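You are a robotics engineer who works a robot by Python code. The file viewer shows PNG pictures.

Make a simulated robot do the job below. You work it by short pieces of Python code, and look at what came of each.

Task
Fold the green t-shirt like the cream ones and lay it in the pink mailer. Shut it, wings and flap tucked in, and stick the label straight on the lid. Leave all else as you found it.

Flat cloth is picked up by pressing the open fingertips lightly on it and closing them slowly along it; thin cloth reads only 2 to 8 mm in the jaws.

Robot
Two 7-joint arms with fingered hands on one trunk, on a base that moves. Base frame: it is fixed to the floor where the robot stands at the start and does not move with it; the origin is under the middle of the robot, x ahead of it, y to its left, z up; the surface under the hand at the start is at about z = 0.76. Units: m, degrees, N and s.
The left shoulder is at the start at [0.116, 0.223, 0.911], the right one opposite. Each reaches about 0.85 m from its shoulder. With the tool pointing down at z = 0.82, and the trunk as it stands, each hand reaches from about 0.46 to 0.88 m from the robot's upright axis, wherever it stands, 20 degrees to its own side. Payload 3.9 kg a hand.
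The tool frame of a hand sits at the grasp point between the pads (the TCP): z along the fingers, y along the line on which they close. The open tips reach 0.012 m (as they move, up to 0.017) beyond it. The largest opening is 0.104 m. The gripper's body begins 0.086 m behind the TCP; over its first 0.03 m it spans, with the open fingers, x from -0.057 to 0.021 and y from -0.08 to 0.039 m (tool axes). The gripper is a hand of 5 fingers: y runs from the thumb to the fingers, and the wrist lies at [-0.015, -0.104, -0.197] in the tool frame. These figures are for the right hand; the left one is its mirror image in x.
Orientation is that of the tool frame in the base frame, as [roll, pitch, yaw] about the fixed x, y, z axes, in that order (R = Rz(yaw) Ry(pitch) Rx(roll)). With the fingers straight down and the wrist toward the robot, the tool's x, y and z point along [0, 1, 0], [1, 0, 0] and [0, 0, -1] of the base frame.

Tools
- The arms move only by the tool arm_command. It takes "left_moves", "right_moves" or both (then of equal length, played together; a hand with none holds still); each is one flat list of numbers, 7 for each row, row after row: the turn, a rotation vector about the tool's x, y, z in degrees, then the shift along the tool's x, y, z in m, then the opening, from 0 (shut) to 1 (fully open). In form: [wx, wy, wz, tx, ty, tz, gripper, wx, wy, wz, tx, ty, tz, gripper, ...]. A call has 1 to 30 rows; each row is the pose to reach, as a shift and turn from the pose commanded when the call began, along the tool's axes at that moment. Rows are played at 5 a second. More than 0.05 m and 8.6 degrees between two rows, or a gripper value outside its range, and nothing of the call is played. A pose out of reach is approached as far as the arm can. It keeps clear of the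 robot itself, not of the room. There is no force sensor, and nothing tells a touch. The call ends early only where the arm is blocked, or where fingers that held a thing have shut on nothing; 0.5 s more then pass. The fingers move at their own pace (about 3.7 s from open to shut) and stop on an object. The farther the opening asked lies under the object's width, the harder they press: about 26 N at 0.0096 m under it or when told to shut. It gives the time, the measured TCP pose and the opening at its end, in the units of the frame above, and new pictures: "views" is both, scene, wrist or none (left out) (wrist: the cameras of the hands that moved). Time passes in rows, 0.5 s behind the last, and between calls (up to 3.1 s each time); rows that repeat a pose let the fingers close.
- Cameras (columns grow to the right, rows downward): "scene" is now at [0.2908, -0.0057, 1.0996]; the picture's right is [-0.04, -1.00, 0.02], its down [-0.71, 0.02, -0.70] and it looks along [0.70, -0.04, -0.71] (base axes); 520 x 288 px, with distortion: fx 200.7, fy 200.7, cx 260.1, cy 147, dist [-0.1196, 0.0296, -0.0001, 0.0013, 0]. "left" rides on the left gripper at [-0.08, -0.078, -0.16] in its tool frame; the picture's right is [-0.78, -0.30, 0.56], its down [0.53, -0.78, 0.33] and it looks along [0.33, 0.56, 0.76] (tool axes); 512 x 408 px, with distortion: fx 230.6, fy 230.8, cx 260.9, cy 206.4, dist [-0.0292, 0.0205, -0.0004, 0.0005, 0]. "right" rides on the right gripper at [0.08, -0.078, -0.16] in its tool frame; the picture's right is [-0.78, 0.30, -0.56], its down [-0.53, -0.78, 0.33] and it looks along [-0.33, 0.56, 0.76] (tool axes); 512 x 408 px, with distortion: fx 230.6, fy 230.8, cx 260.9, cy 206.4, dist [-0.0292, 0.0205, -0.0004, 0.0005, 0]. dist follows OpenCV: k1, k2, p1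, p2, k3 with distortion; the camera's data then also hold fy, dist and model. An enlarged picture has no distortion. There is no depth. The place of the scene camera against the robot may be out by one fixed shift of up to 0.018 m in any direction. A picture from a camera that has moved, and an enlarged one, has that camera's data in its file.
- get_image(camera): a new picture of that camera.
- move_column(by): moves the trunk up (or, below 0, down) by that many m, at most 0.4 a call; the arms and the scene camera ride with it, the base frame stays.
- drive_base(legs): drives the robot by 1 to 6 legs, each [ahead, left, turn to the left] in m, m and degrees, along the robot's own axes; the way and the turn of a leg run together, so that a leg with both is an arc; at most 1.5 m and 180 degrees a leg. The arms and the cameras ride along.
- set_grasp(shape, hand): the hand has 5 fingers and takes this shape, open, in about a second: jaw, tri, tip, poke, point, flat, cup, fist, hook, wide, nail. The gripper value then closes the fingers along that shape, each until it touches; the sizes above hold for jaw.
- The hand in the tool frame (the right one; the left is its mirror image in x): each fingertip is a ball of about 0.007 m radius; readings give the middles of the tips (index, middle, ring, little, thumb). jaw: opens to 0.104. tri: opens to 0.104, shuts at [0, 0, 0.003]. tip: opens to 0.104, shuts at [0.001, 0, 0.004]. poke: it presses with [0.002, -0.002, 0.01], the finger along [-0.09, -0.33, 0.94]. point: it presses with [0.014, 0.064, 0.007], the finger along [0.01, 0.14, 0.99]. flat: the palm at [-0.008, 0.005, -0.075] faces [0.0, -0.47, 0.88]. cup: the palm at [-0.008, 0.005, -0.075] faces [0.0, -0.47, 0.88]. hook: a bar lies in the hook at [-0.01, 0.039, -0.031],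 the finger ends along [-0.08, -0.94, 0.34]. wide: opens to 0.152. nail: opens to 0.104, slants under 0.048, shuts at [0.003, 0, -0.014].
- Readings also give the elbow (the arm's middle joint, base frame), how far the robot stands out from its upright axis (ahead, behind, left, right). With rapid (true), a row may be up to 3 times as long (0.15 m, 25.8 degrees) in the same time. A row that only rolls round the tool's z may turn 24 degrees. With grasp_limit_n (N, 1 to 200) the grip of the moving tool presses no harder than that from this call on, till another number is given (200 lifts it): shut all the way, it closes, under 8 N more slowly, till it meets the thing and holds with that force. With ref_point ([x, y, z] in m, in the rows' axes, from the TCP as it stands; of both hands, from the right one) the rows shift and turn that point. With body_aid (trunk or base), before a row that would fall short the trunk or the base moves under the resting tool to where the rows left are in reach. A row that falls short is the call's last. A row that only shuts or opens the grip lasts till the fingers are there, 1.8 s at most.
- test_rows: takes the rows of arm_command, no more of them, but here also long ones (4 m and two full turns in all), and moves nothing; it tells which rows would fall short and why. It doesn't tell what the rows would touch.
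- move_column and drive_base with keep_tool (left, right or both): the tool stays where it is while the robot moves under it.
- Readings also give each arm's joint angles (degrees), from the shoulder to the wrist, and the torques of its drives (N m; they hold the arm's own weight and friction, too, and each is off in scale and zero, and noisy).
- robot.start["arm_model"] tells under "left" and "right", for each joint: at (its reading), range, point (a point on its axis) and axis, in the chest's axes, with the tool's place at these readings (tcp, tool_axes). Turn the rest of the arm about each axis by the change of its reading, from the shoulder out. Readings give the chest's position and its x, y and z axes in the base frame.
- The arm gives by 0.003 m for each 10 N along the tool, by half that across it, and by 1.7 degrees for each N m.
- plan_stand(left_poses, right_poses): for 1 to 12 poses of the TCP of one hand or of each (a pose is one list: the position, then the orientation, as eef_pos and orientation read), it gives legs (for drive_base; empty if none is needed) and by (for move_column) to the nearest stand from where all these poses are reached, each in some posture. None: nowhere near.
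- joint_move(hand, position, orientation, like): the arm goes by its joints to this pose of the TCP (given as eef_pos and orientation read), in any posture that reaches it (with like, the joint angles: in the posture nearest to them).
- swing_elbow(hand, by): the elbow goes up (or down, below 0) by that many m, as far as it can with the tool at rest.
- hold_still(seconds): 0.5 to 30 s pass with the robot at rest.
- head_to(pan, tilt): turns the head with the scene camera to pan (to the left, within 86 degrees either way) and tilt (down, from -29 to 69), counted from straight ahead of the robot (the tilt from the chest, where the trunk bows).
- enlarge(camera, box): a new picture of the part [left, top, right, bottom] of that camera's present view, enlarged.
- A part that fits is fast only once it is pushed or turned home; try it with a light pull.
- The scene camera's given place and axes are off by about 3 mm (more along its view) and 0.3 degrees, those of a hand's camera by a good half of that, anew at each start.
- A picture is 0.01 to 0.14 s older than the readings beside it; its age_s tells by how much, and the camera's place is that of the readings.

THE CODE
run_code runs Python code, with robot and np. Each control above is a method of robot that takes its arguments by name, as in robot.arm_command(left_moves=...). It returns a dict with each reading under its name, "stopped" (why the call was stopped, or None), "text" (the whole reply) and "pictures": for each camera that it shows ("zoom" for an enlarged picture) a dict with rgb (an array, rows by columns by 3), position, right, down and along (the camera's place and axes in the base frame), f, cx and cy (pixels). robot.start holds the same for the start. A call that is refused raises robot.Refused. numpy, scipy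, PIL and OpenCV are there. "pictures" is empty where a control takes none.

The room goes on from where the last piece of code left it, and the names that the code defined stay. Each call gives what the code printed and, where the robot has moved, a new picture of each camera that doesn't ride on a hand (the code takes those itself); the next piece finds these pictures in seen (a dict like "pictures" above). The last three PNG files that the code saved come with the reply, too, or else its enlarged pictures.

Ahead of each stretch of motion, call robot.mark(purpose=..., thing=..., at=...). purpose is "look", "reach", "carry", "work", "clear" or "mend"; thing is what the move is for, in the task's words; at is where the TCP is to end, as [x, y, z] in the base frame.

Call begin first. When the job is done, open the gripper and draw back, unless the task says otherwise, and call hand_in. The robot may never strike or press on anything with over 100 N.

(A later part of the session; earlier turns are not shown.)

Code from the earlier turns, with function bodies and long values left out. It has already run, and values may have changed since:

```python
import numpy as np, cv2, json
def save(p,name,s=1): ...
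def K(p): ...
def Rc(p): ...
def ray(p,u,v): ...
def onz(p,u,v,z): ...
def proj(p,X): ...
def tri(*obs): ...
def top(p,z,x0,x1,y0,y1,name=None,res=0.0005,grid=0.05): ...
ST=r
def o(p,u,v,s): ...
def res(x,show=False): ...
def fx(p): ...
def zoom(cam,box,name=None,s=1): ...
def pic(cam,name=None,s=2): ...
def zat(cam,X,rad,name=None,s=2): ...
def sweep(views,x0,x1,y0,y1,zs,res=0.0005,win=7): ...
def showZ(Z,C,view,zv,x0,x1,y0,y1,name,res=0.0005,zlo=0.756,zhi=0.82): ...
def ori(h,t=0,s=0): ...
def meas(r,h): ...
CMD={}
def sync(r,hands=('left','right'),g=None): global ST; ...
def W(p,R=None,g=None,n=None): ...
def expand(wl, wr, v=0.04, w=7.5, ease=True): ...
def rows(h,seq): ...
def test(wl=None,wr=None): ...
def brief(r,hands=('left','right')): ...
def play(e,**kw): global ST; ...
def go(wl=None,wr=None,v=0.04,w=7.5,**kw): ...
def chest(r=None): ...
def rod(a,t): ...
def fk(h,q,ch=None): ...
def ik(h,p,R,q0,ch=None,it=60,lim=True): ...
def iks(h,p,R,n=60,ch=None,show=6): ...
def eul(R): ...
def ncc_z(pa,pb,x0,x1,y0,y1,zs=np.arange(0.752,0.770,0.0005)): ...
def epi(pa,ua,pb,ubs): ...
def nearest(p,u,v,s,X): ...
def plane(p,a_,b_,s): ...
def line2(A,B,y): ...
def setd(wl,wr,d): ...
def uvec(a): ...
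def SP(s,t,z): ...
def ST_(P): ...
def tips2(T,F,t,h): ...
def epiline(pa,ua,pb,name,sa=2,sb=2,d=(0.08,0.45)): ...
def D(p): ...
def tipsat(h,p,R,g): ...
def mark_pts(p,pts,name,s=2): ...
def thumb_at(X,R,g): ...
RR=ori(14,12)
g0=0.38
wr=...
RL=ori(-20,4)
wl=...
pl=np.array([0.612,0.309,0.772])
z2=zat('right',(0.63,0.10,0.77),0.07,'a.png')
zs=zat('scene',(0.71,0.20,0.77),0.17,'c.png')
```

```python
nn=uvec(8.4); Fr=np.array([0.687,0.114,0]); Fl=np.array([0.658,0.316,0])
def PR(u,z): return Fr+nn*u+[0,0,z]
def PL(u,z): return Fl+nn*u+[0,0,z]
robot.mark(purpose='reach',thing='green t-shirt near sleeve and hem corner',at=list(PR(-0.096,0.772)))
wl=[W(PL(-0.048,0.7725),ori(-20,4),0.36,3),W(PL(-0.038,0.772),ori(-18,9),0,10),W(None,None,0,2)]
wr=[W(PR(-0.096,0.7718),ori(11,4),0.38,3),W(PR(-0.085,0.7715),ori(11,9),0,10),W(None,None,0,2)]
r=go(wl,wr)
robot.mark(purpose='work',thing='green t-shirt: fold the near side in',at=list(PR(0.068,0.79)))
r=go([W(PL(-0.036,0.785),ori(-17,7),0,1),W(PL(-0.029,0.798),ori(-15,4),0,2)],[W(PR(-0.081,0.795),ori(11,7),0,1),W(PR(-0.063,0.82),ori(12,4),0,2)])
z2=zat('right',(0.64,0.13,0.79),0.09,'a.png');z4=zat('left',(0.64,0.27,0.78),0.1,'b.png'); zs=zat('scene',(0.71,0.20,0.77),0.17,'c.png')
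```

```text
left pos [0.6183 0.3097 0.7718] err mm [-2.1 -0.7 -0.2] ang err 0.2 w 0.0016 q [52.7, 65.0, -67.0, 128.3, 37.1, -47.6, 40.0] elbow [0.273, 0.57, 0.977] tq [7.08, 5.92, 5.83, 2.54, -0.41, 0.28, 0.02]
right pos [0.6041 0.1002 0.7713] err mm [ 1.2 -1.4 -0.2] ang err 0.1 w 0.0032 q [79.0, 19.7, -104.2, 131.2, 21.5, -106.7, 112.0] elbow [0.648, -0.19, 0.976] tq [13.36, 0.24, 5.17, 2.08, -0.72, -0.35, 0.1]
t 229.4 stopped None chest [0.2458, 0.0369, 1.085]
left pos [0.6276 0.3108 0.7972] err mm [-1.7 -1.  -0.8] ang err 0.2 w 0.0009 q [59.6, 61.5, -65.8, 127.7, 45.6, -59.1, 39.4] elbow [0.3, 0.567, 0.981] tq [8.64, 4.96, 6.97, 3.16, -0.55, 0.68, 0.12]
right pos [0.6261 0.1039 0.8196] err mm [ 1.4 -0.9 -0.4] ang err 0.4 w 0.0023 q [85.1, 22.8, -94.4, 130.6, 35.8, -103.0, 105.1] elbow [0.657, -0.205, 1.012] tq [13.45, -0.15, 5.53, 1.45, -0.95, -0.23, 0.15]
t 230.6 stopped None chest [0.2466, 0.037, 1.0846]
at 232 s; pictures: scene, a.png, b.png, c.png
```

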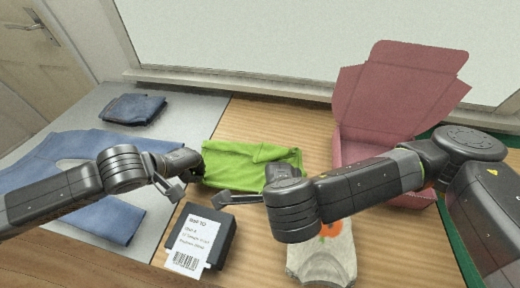

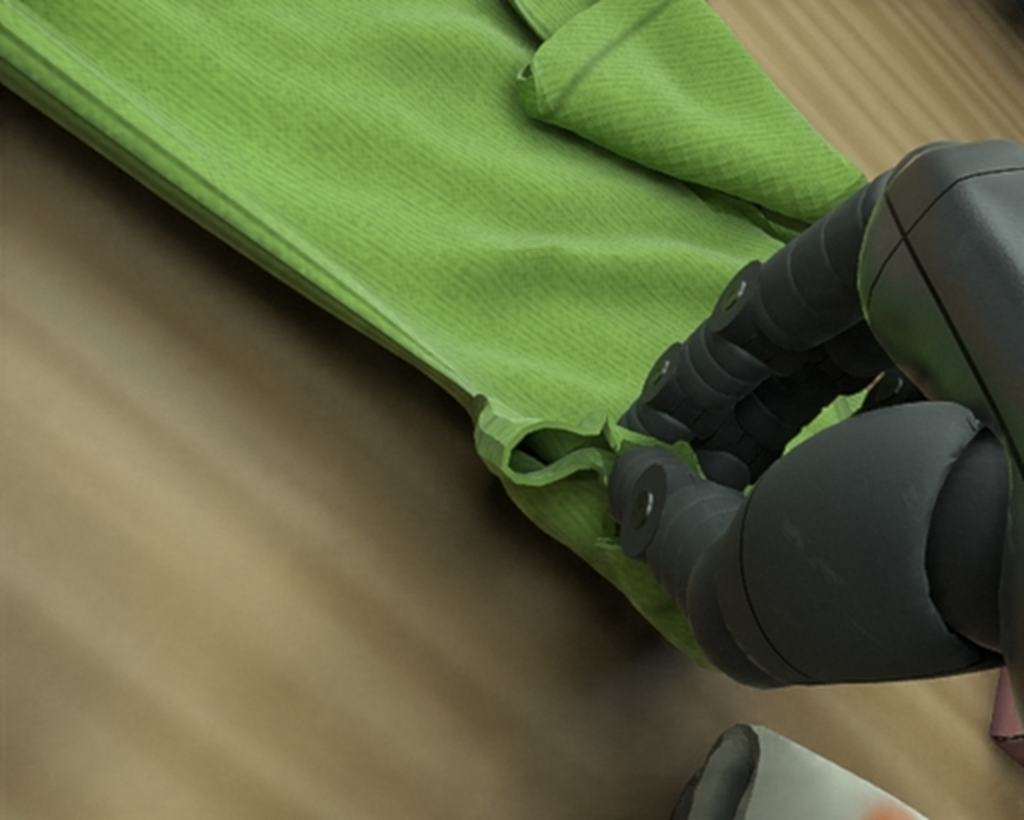

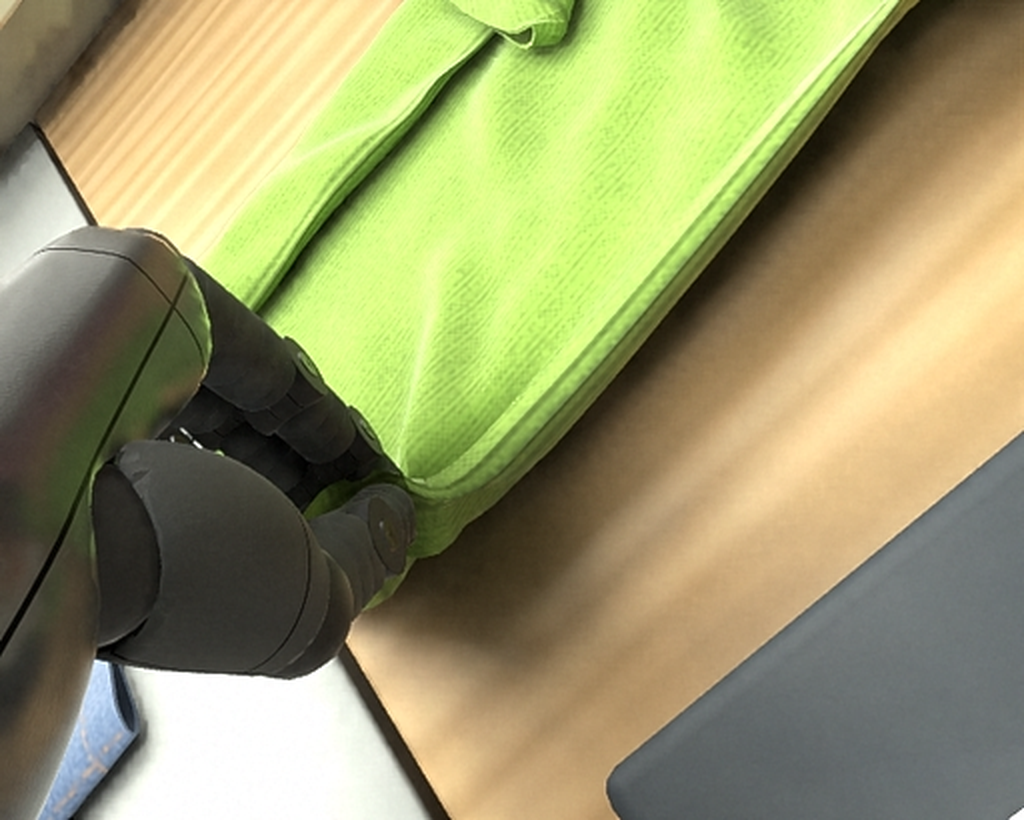

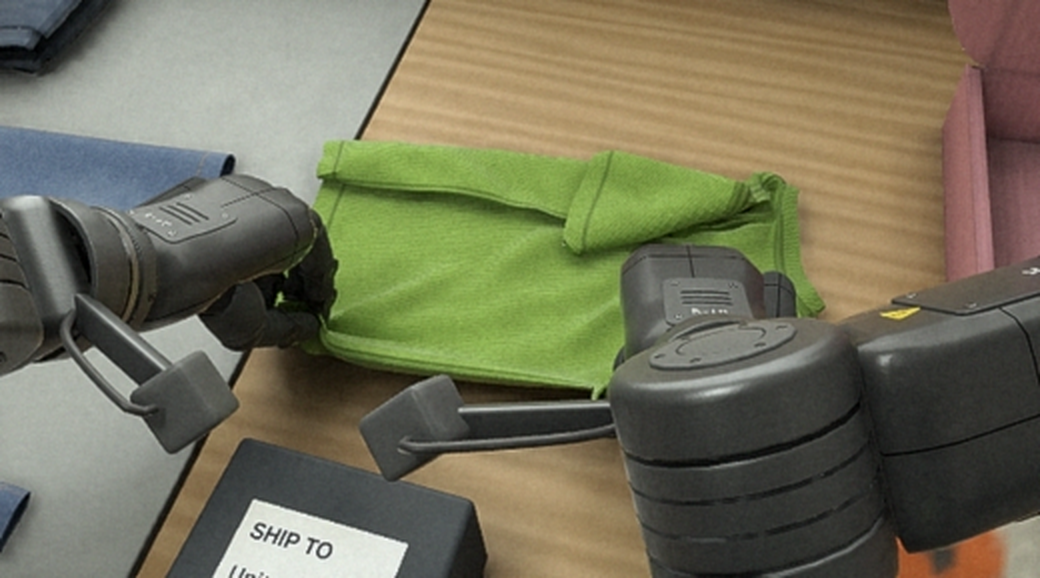

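```python
Fr=Fr+[-0.006,0.004,0]; Fl=Fl+[-0.006,0.004,0]
wl=[W(PL(-0.01,0.808),ori(-12,1),0,2),W(PL(0.006,0.809),ori(-9,-3),0,2),W(PL(0.02,0.803),ori(-6,-7),0,2),W(PL(0.03,0.793),ori(-4,-10),0,1),W(PL(0.035,0.784),ori(-3,-12),0,1)]
wr=[W(PR(-0.024,0.84),ori(14,1),0,2),W(PR(0.014,0.843),ori(17,-3),0,2),W(PR(0.05,0.828),ori(20,-7),0,2),W(PR(0.071,0.808),ori(22,-10),0,1),W(PR(0.08,0.793),ori(23,-12),0,1)]
r=go(wl,wr)
z2=zat('right',(0.72,0.14,0.78),0.1,'a.png');z4=zat('left',(0.70,0.22,0.78),0.12,'b.png'); zs=zat('scene',(0.71,0.20,0.77),0.17,'c.png')
```

```text
left pos [0.6844 0.3237 0.7826] err mm [-2.2 -1.4 -1.4] ang err 0.3 w 0.0007 q [68.2, 45.8, -67.1, 106.9, 55.0, -77.0, 39.7] elbow [0.385, 0.528, 0.97] tq [12.06, 3.05, 7.17, 2.97, -0.45, 0.5, 0.11]
right pos [0.7605 0.1285 0.7923] err mm [ 0.4 -1.2 -0.7] ang err 0.4 w 0.0023 q [85.7, 23.8, -87.5, 93.9, 57.0, -76.4, 63.6] elbow [0.657, -0.21, 1.02] tq [18.07, 0.15, 6.81, 0.94, -0.6, 0.19, 0.1]
t 237.0 stopped None chest [0.247, 0.0368, 1.0859]
at 237 s; pictures: scene, a.png, b.png, c.png
```

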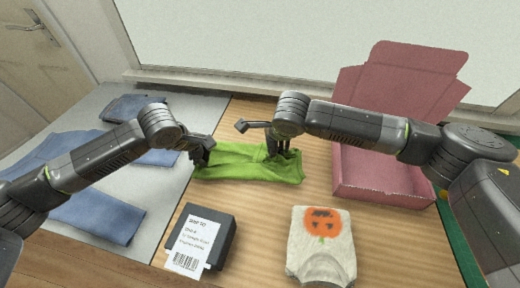

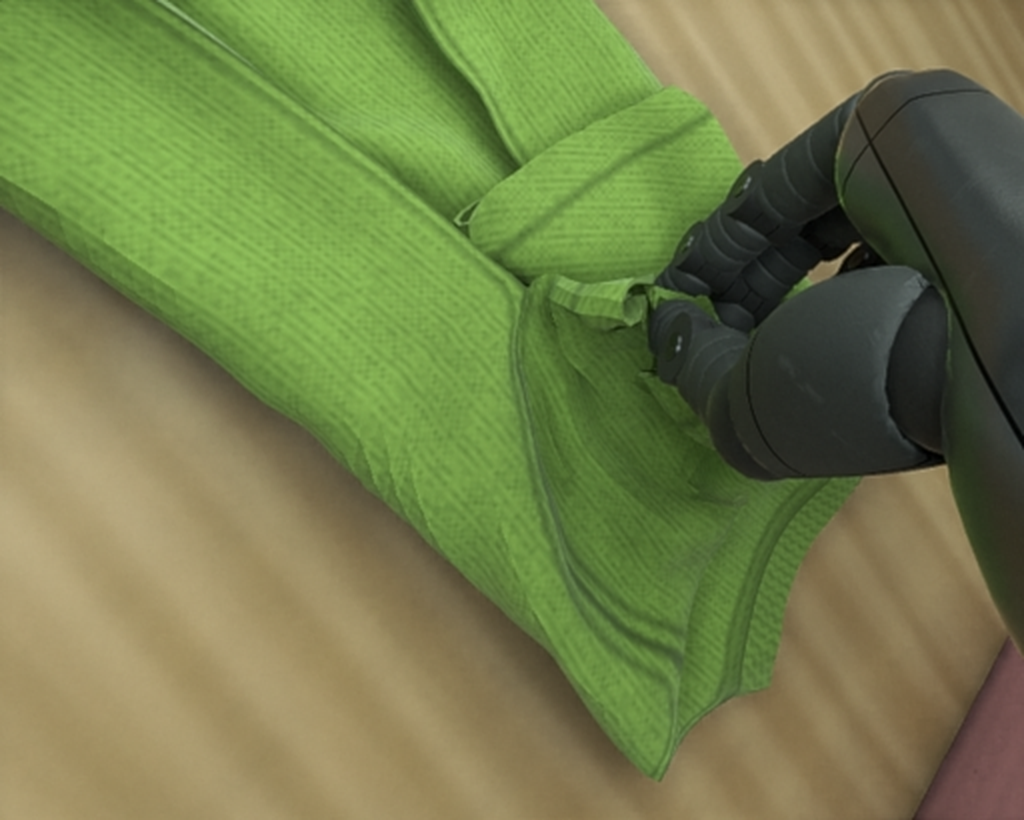

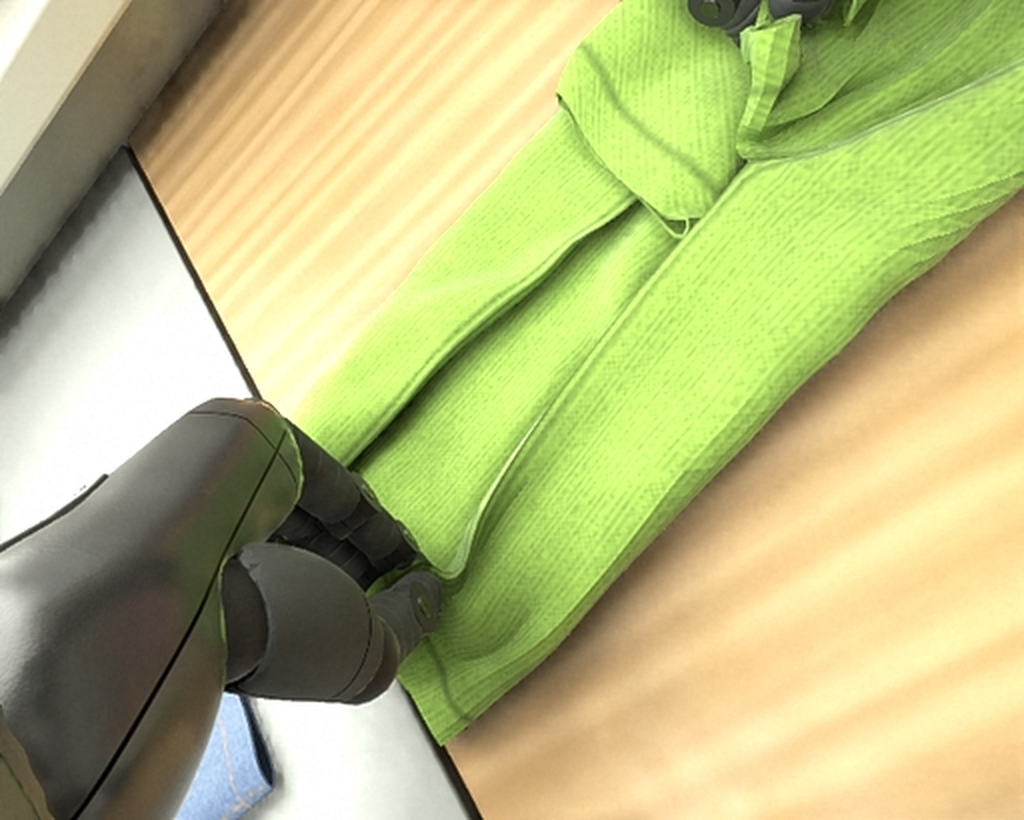

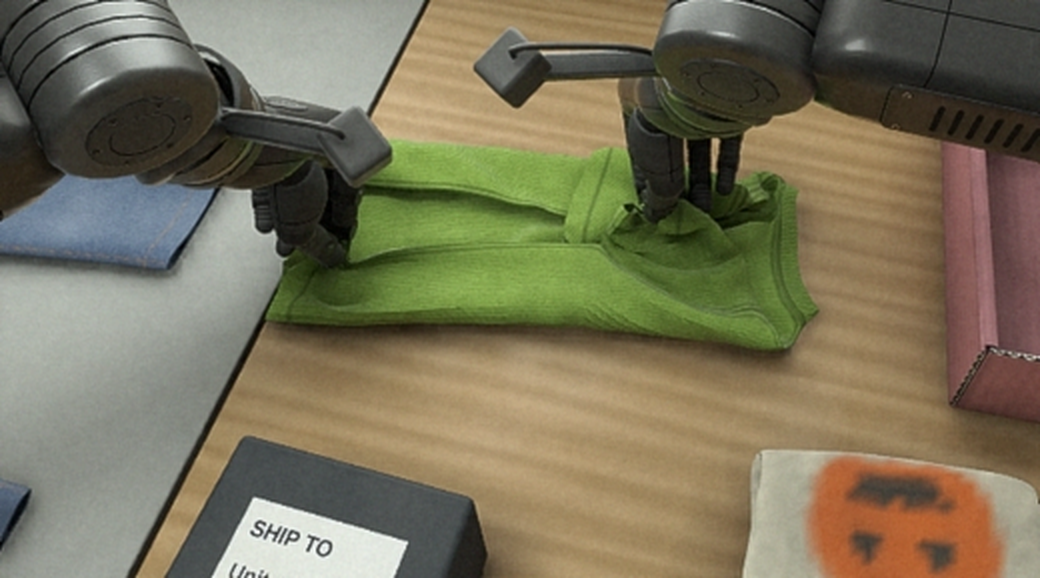

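```python
top(zs,0.768,0.58,0.88,0.0,0.42,'a.png',res=0.0004)
print(tri(o(z2,660,780,2),o(zs,788,350,2)),tri(o(z4,442,745,2),o(zs,267,318,2)))
```

```text
(array([0.6945, 0.0384, 0.7749]), [0.0008, 0.0008]) (array([0.6458, 0.347 , 0.7676]), [0.0003, 0.0003])
at 237 s; pictures: a.png
```

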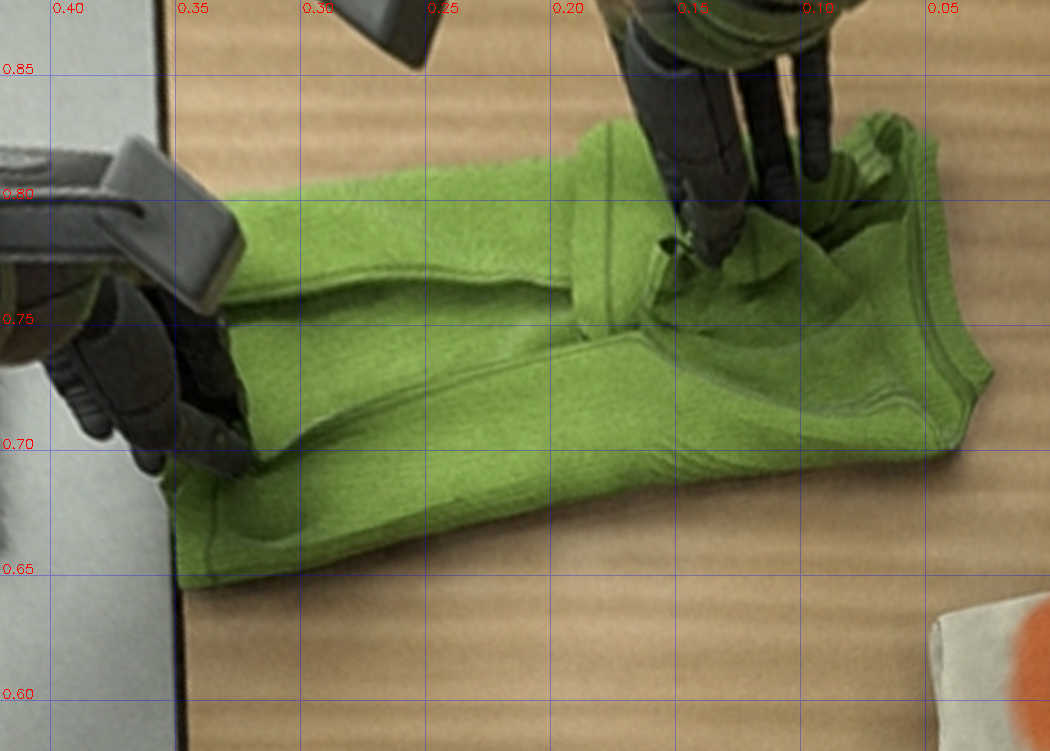

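```python
robot.mark(purpose='clear',thing='green t-shirt',at=[0.71,0.05,0.86])
wl=[W(PL(0.046,0.785),ori(-3,-3),0.2,3),W(PL(0.064,0.787),ori(-3,8),0.36,3),W(PL(0.088,0.79),ori(-3,12),0.38,2),W(PL(0.098,0.83),ori(-8,10),0.38,2),W((0.79,0.27,0.87),ori(-38,6,3),0.4,4),W((0.815,0.17,0.875),ori(-68,2,6),0.42,5)]
wr=[W(PR(0.091,0.794),ori(23,-3),0.2,3),W(PR(0.11,0.796),ori(23,8),0.36,3),W(PR(0.137,0.799),ori(23,12),0.38,2),W(PR(0.14,0.835),ori(28,10),0.38,2),W((0.765,0.07,0.875),ori(56,7),0.38,4),W((0.71,0.02,0.87),ori(88,5),0.38,5)]
test(wl,wr)
r=go(wl,wr)
z2=zat('right',(0.75,0.09,0.77),0.1,'a.png');z4=zat('left',(0.77,0.09,0.77),0.1,'b.png'); zs=zat('scene',(0.73,0.20,0.77),0.17,'c.png')
```

```text
every row is in reach
left fingertips at the last pose, as now bent (base frame): [[0.818, 0.155, 0.869], [0.826, 0.169, 0.873], [0.84, 0.178, 0.875], [0.852, 0.18, 0.89], [0.812, 0.163, 0.875]]
right fingertips at the last pose, as now bent (base frame): [[0.709, 0.034, 0.866], [0.722, 0.026, 0.867], [0.738, 0.021, 0.87], [0.754, 0.022, 0.882], [0.709, 0.022, 0.872]]
left pos [0.8137 0.1696 0.873 ] err mm [-1.3 -0.4 -2. ] ang err 0.3 w 0.0432 q [84.0, 19.3, -69.0, 71.9, 89.8, -65.8, -37.3] elbow [0.508, 0.424, 1.016] tq [16.63, -0.08, 7.57, 2.45, 0.34, 0.66, 0.05]
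right pos [0.7121 0.0187 0.8691] err mm [ 2.1 -1.3 -0.9] ang err 0.2 w 0.0384 q [93.4, 56.3, -89.3, 111.2, 103.8, -48.9, -25.9] elbow [0.592, -0.378, 1.068] tq [13.99, 0.57, 7.18, 0.1, 0.23, 0.86, 0.13]
t 242.2 stopped None chest [0.2476, 0.0353, 1.0858]
at 242 s; pictures: scene, a.png, b.png, c.png
```

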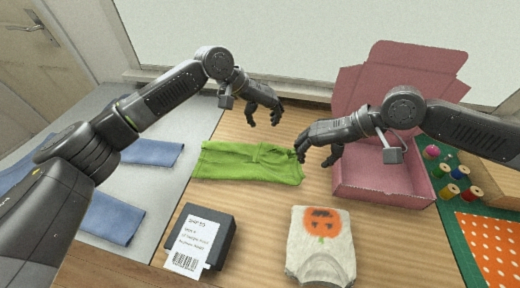

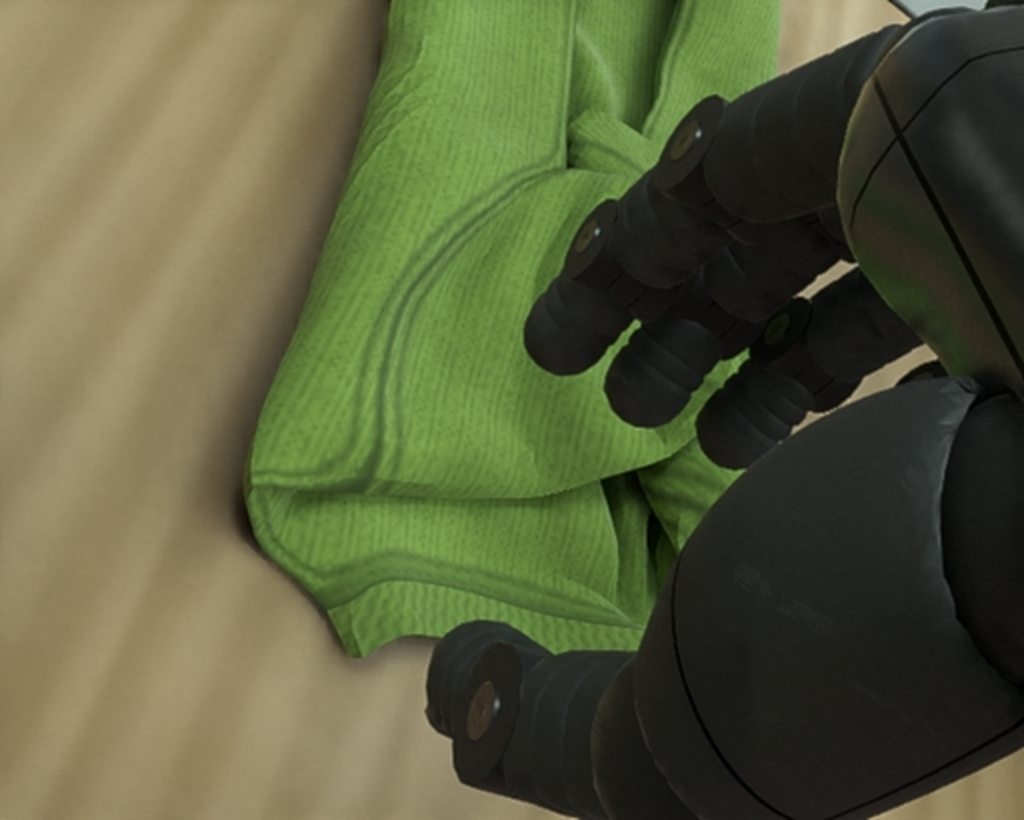

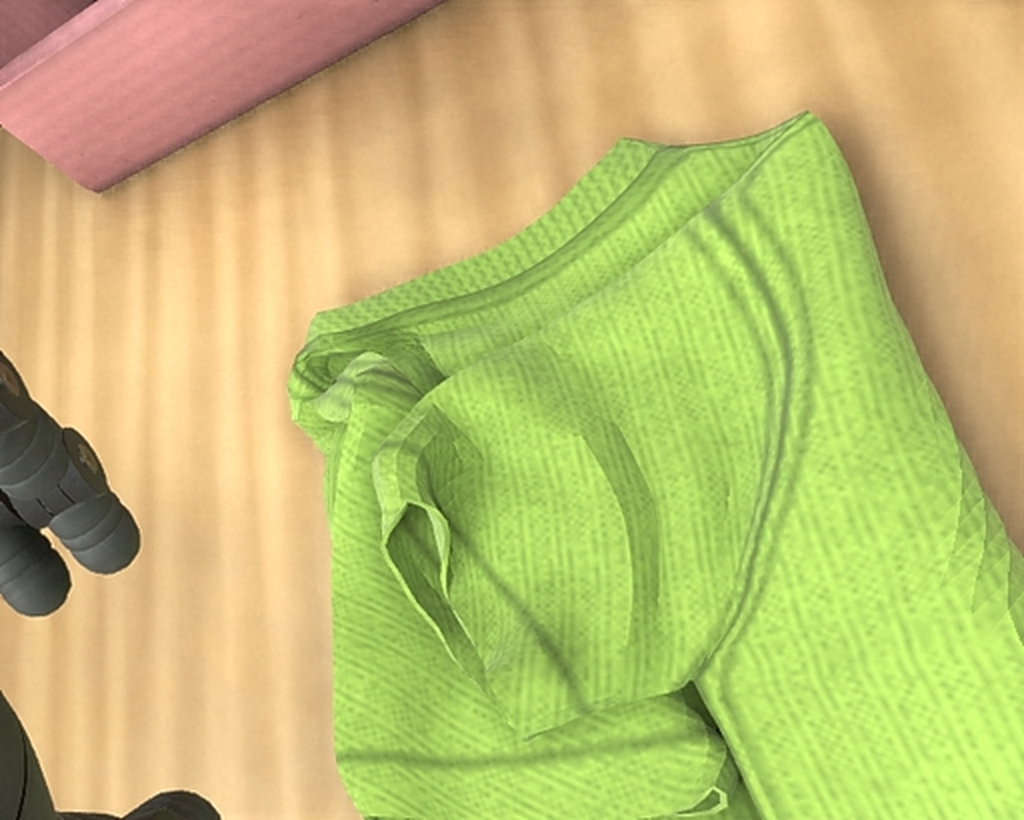

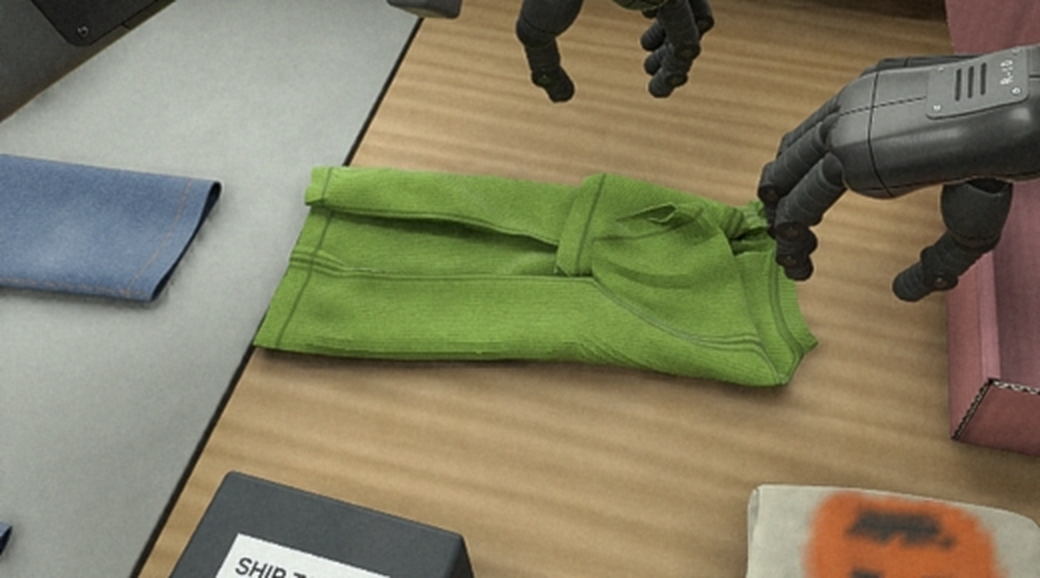

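```python
for nm,a,b in (('near sh',o(z2,250,490,2),o(z4,807,112,2)),('near neck',o(z2,357,657,2),o(zs,818,345,2)),('sleeve tip',o(z4,408,503,2),o(zs,672,205,2))):
    print(nm,tri(a,b))
for nm,u,v,z in (('far neck',317,312,0.765),('far crumple',290,380,0.772),('far flap top',365,352,0.782),('far crease',332,560,0.772)): print(nm,onz(*o(z4,u,v,2),z))
for nm,u,v,z in (('hem near',255,345,0.765),('hem mid',297,240,0.763),('hem far',314,168,0.768),('near mid',560,362,0.765),('far mid',540,183,0.768)): print(nm,onz(*o(zs,u,v,2),z))
top(zs,0.768,0.58,0.88,0.0,0.42,'a.png',res=0.0004)
top(z4,0.772,0.66,0.88,0.0,0.22,'b.png',res=0.00025)
```

```text
near sh (array([0.696 , 0.0396, 0.7718]), [0.0002, 0.0002])
near neck (array([0.7344, 0.0212, 0.7616]), [0.0004, 0.0004])
sleeve tip (array([0.7832, 0.123 , 0.8071]), [0.0002, 0.0002])
far neck [0.8226 0.0394 0.765 ]
far crumple [0.8293 0.0629 0.772 ]
far flap top [0.801 0.068 0.782]
far crease [0.8204 0.1195 0.772 ]
hem near [0.6511 0.3494 0.765 ]
hem mid [0.7323 0.3606 0.763 ]
hem far [0.7902 0.3737 0.768 ]
near mid [0.6835 0.1686 0.765 ]
far mid [0.8142 0.2181 0.768 ]
at 242 s; pictures: a.png, b.png
```

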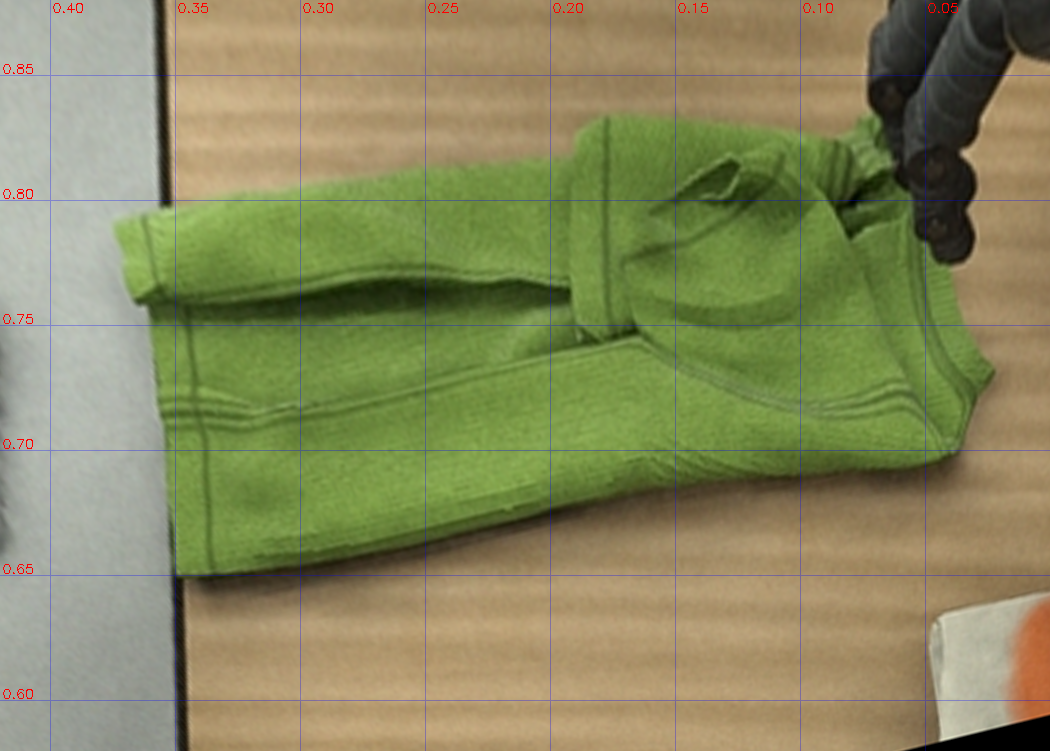

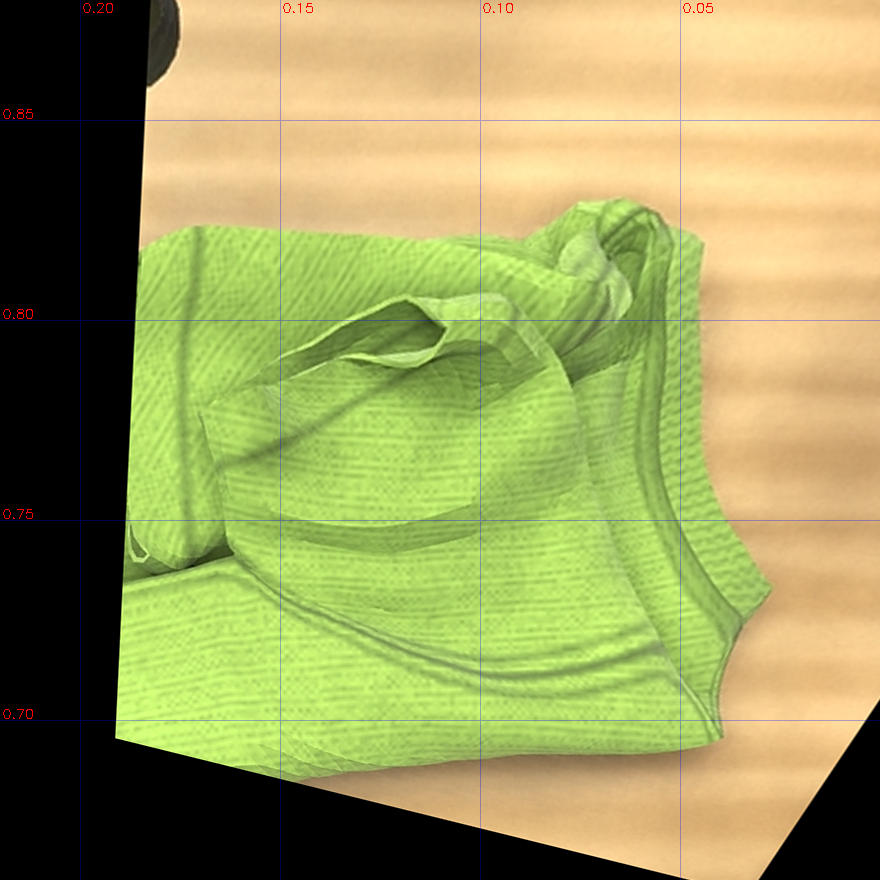

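```python
Cn=np.array([0.762,0.027,0]); uu=uvec(-82.5); nv=uvec(7.5)
HL=-81;HR=96
robot.mark(purpose='reach',thing='green t-shirt shoulders',at=list(SP(0.03,-0.051,0.772)))
wl=[W(SP(0.05,0.056,0.85),ori(-78,0,7),0.43,3),W(SP(0.026,0.054,0.81),ori(HL,-2,6),0.43,2),W(SP(0.026,0.052,0.7745),ori(HL,-3,6),0.43,3),W(SP(0.026,0.052,0.774),ori(HL,-3,6),0.0,10),W(None,None,0,2)]
wr=[W(SP(0.016,-0.053,0.84),ori(93,4),0.37,3),W(SP(0.029,-0.052,0.803),ori(HR,4),0.37,2),W(SP(0.029,-0.051,0.7722),ori(HR,4),0.37,3),W(SP(0.031,-0.051,0.7718),ori(HR,10),0.0,10),W(None,None,0,2)]
r=go(wl,wr)
robot.mark(purpose='work',thing='green t-shirt: fold in half',at=list(SP(0.298,-0.05,0.79)))
r=go([W(SP(0.027,0.052,0.793),ori(HL,-2,6),0,1),W(SP(0.034,0.052,0.816),ori(HL,-1,6),0,2)],[W(SP(0.032,-0.051,0.791),ori(HR,8),0,1),W(SP(0.039,-0.051,0.815),ori(HR,6),0,2)])
z2=zat('right',SP(0.04,-0.03,0.795),0.07,'a.png'); z4=zat('left',SP(0.05,0.03,0.795),0.07,'b.png'); zs=zat('scene',(0.73,0.20,0.77),0.17,'c.png')
for nm,u,v,z in (('hem near',255,345,0.765),): pass
```

```text
left pos [0.8092 0.0586 0.7741] err mm [-1.  -1.   0.1] ang err 0.3 w 0.006 q [78.9, 1.1, -75.1, 55.8, 87.4, -62.8, -50.1] elbow [0.537, 0.324, 0.981] tq [14.66, -1.42, 4.98, 3.06, 0.18, 0.05, 0.11]
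right pos [0.7089 0.0504 0.7732] err mm [ 1.5 -0.7  1.4] ang err 0.6 w 0.0044 q [78.8, 49.7, -88.8, 101.5, 108.7, -41.4, -47.1] elbow [0.603, -0.35, 1.009] tq [12.86, 2.07, 5.52, 1.1, 0.09, 0.26, 0.12]
t 246.6 stopped None chest [0.2475, 0.0346, 1.0852]
left pos [0.8078 0.0674 0.8145] err mm [-1.3 -0.1 -1.5] ang err 0.4 w 0.0025 q [81.0, 4.0, -72.3, 60.4, 88.8, -65.6, -48.1] elbow [0.537, 0.341, 0.994] tq [16.34, -2.0, 6.68, 2.84, 0.34, 0.6, 0.04]
right pos [0.7077 0.0583 0.8139] err mm [ 1.4 -0.7 -1.1] ang err 0.5 w 0.0028 q [85.8, 48.1, -89.2, 104.5, 104.2, -46.7, -36.4] elbow [0.614, -0.341, 1.034] tq [14.87, 1.72, 7.44, 0.98, 0.44, 0.82, 0.08]
t 247.8 stopped None chest [0.2481, 0.035, 1.0852]
at 248 s; pictures: scene, a.png, b.png, c.png
```

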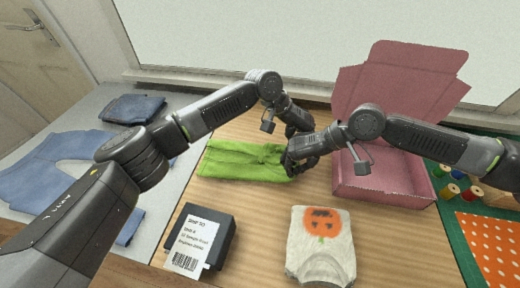

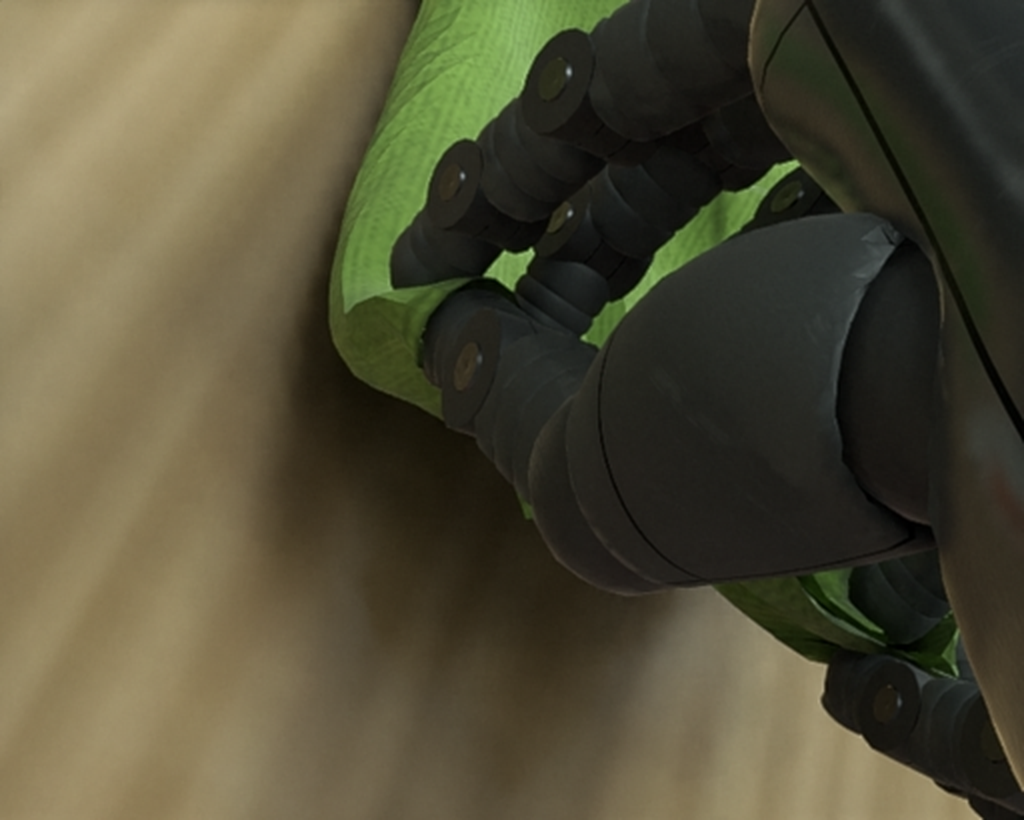

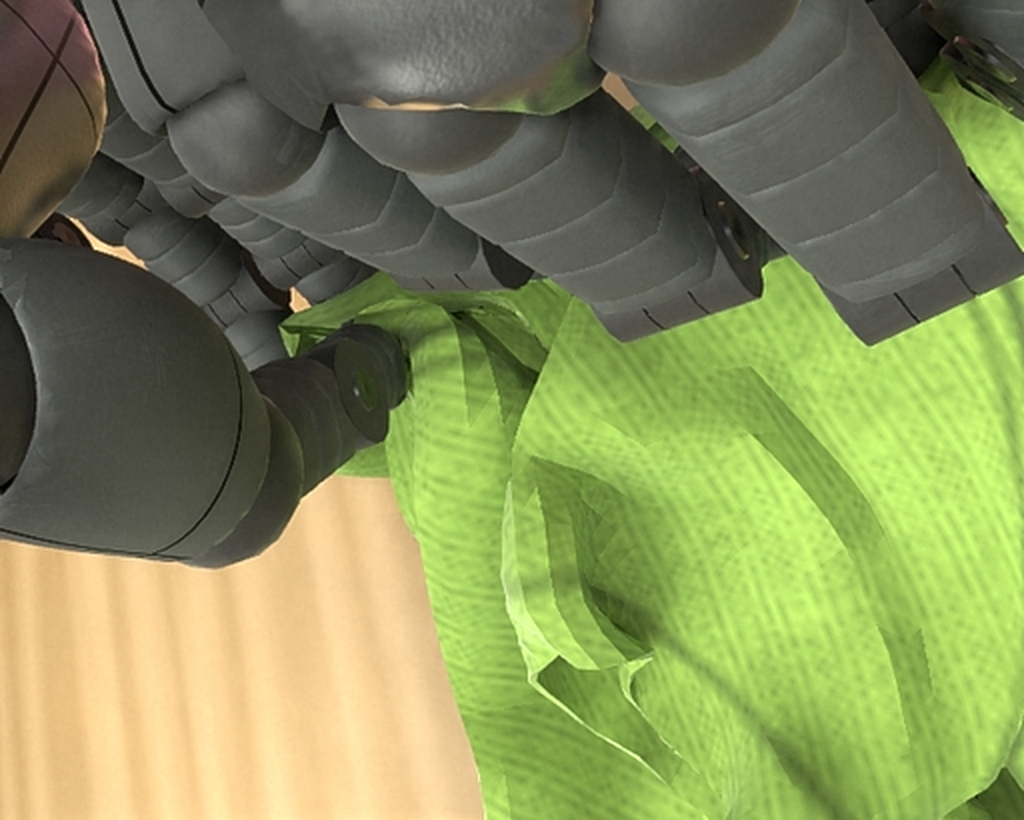

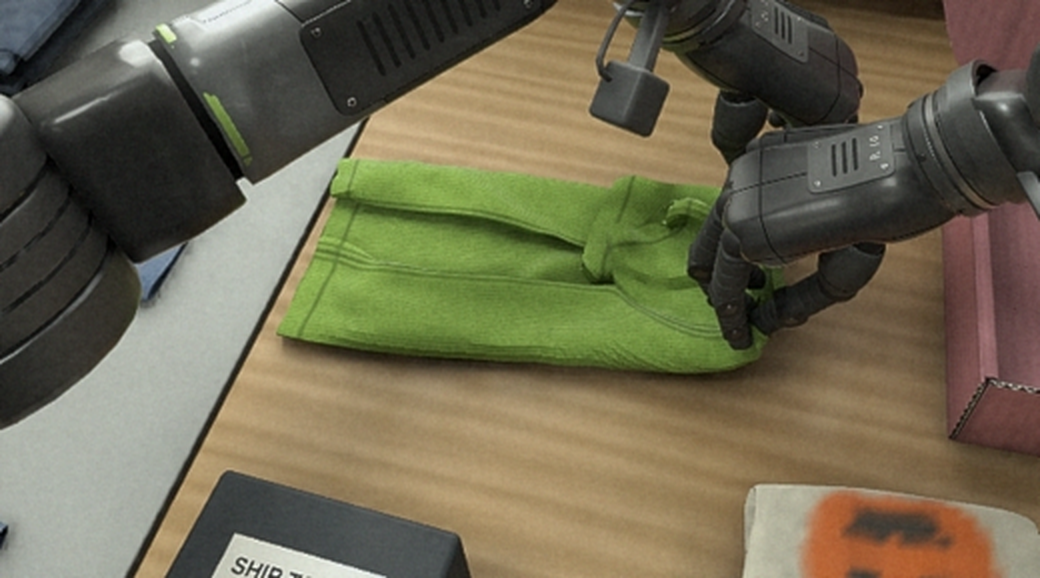

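```python
hn=ST_(onz(*o(zs,278,335,2),0.765)); hf=ST_(onz(*o(zs,338,160,2),0.768)); hm=ST_(onz(*o(zs,322,232,2),0.763)); print(hn,hm,hf)
dt=(hn[1]+hf[1])/2; sh=hm[0]
arc=[(0.058,0.842),(0.084,0.864),(0.116,0.877),(0.149,0.882),(0.182,0.880),(0.214,0.870),(0.242,0.853),(0.264,0.833),(0.282,0.812)]
wl=[];wr=[]
for i,(s,z) in enumerate(arc):
    f=(s-0.03)/0.265
    wr.append(W(SP(s,-0.051+(dt-0.002)*f,z),ori(HR,6-21*f),0,1))
    wl.append(W(SP(s-0.005+0.012*f,0.052+(dt+0.003)*f,z+0.001),ori(HL,-1+22*f,6-3*f),0,1))
r=go(wl,wr)
z2=zat('right',SP(0.25,-0.01,0.78),0.09,'a.png'); zs=zat('scene',SP(0.25,0,0.78),0.1,'b.png'); z4=zat('left',SP(0.29,0.0,0.78),0.08,'c.png')
```

```text
[ 0.3203 -0.0597] [0.3178 0.022 ] [0.3231 0.0818]
left pos [0.7873 0.3211 0.8117] err mm [-1.9 -0.4 -1.3] ang err 0.3 w 0.0018 q [71.8, 28.0, -52.7, 49.5, 113.2, -82.0, -85.2] elbow [0.462, 0.463, 0.963] tq [17.09, 1.69, 5.79, 3.74, 0.82, 0.35, 0.05]
right pos [0.6832 0.3003 0.8118] err mm [ 0.  -0.8 -0.2] ang err 0.3 w 0.0 q [94.2, -4.4, -94.9, 63.9, 95.1, -61.8, -15.7] elbow [0.642, -0.05, 1.06] tq [17.88, -0.22, 6.41, 0.26, 0.21, 0.58, 0.16]
t 251.0 stopped None chest [0.2479, 0.0379, 1.0846]
at 251 s; pictures: scene, a.png, b.png, c.png
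```

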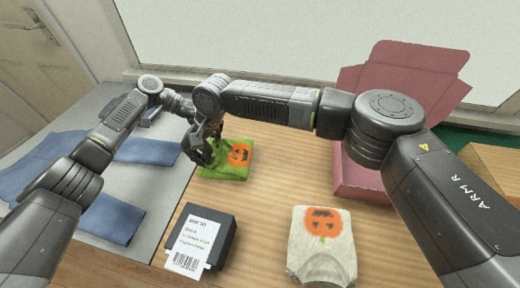

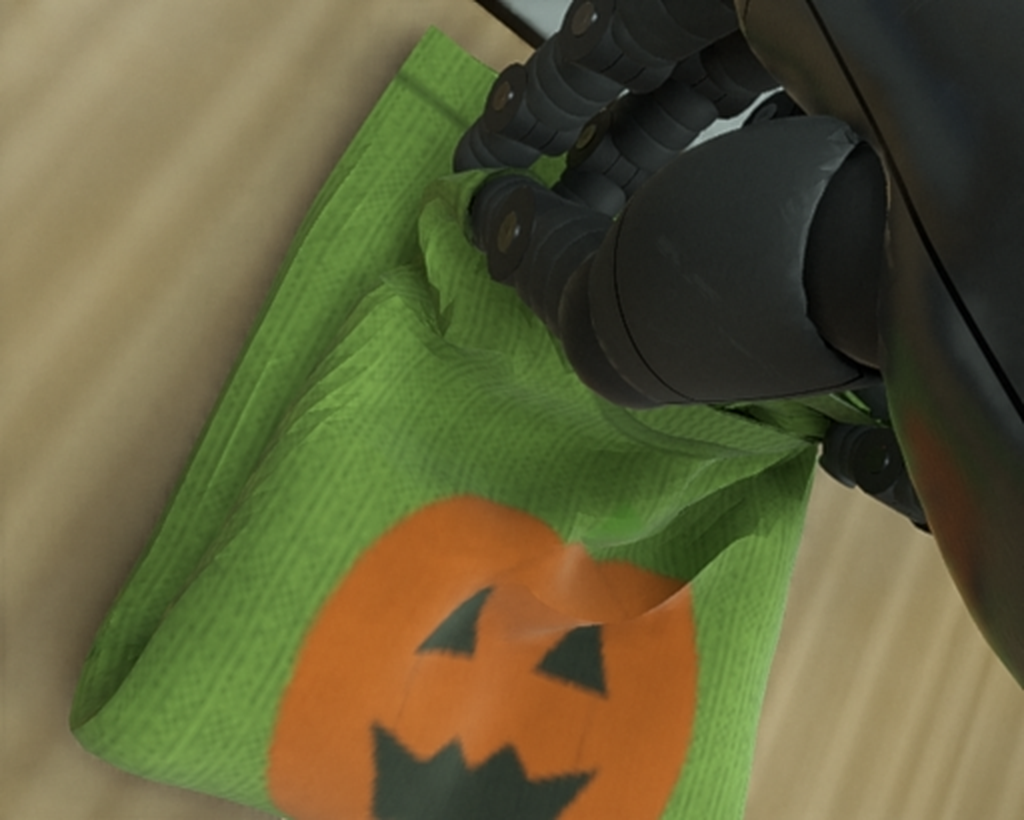

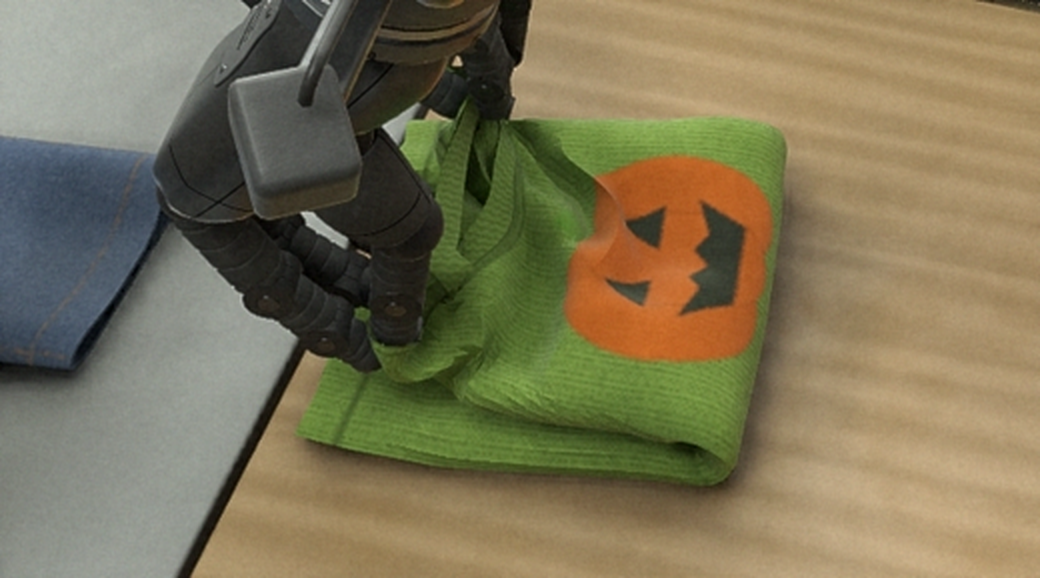

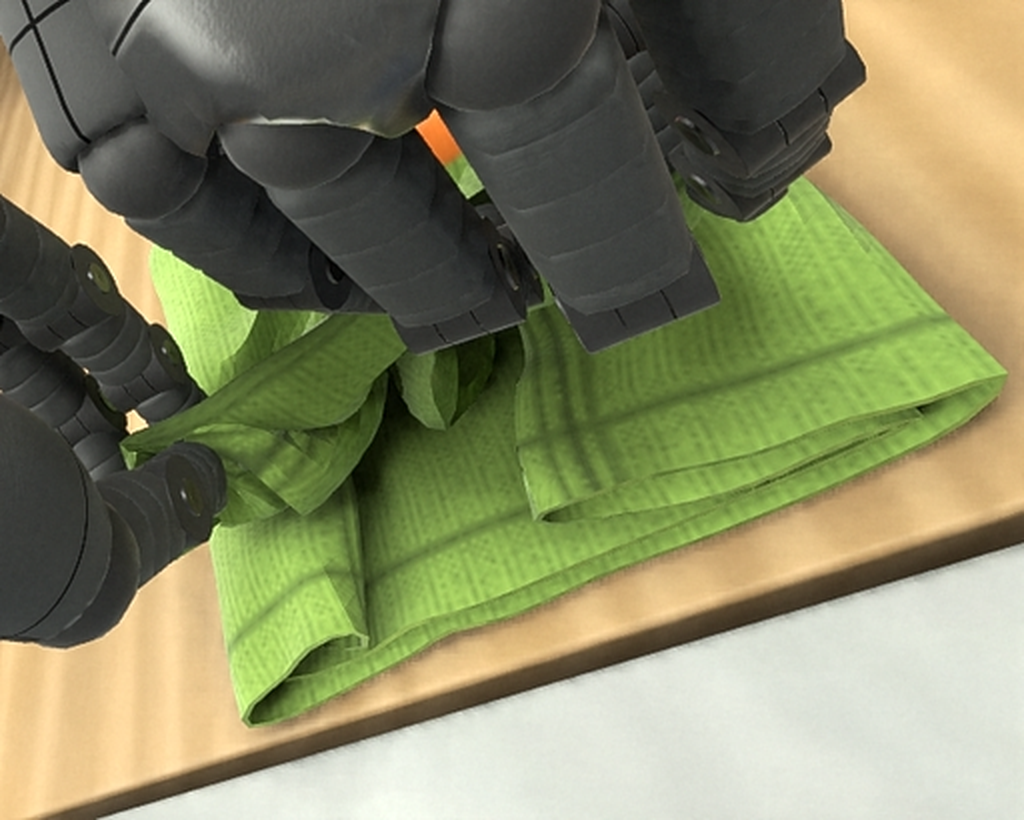

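```python
for nm,a,b in (('fold near',o(zs,730,472,2),o(z2,70,722,2)),('hem near',o(zs,296,434,2),o(z4,1005,375,2))):
    P,e=tri(a,b); print(nm,P,e,ST_(P))
for nm,p,u,v,z in (('fold far',zs,783,130,0.778),('hem far',z4,248,724,0.763),('hem mid',z4,590,580,0.762),('top near edge',zs,470,402,0.785)):
    P=onz(*o(p,u,v,2),z); print(nm,P,ST_(P))
print(ST_(CMD['left'][0]),ST_(CMD['right'][0]))
```

```text
fold near [0.6751 0.1861 0.7742] [0.0, 0.0] [ 0.1691 -0.0654]
hem near [0.6563 0.3353 0.7691] [0.0006, 0.0006] [ 0.3195 -0.0646]
fold far [0.8247 0.2083 0.778 ] [0.1716 0.0858]
hem far [0.8033 0.3523 0.763 ] [0.3171 0.0834]
hem mid [0.7247 0.3434 0.762 ] [0.3186 0.0043]
top near edge [0.674  0.2758 0.785 ] [ 0.2582 -0.0547]
[0.2884 0.0654] [ 0.282  -0.0424]
at 251 s; pictures: none, as the robot has not moved
```

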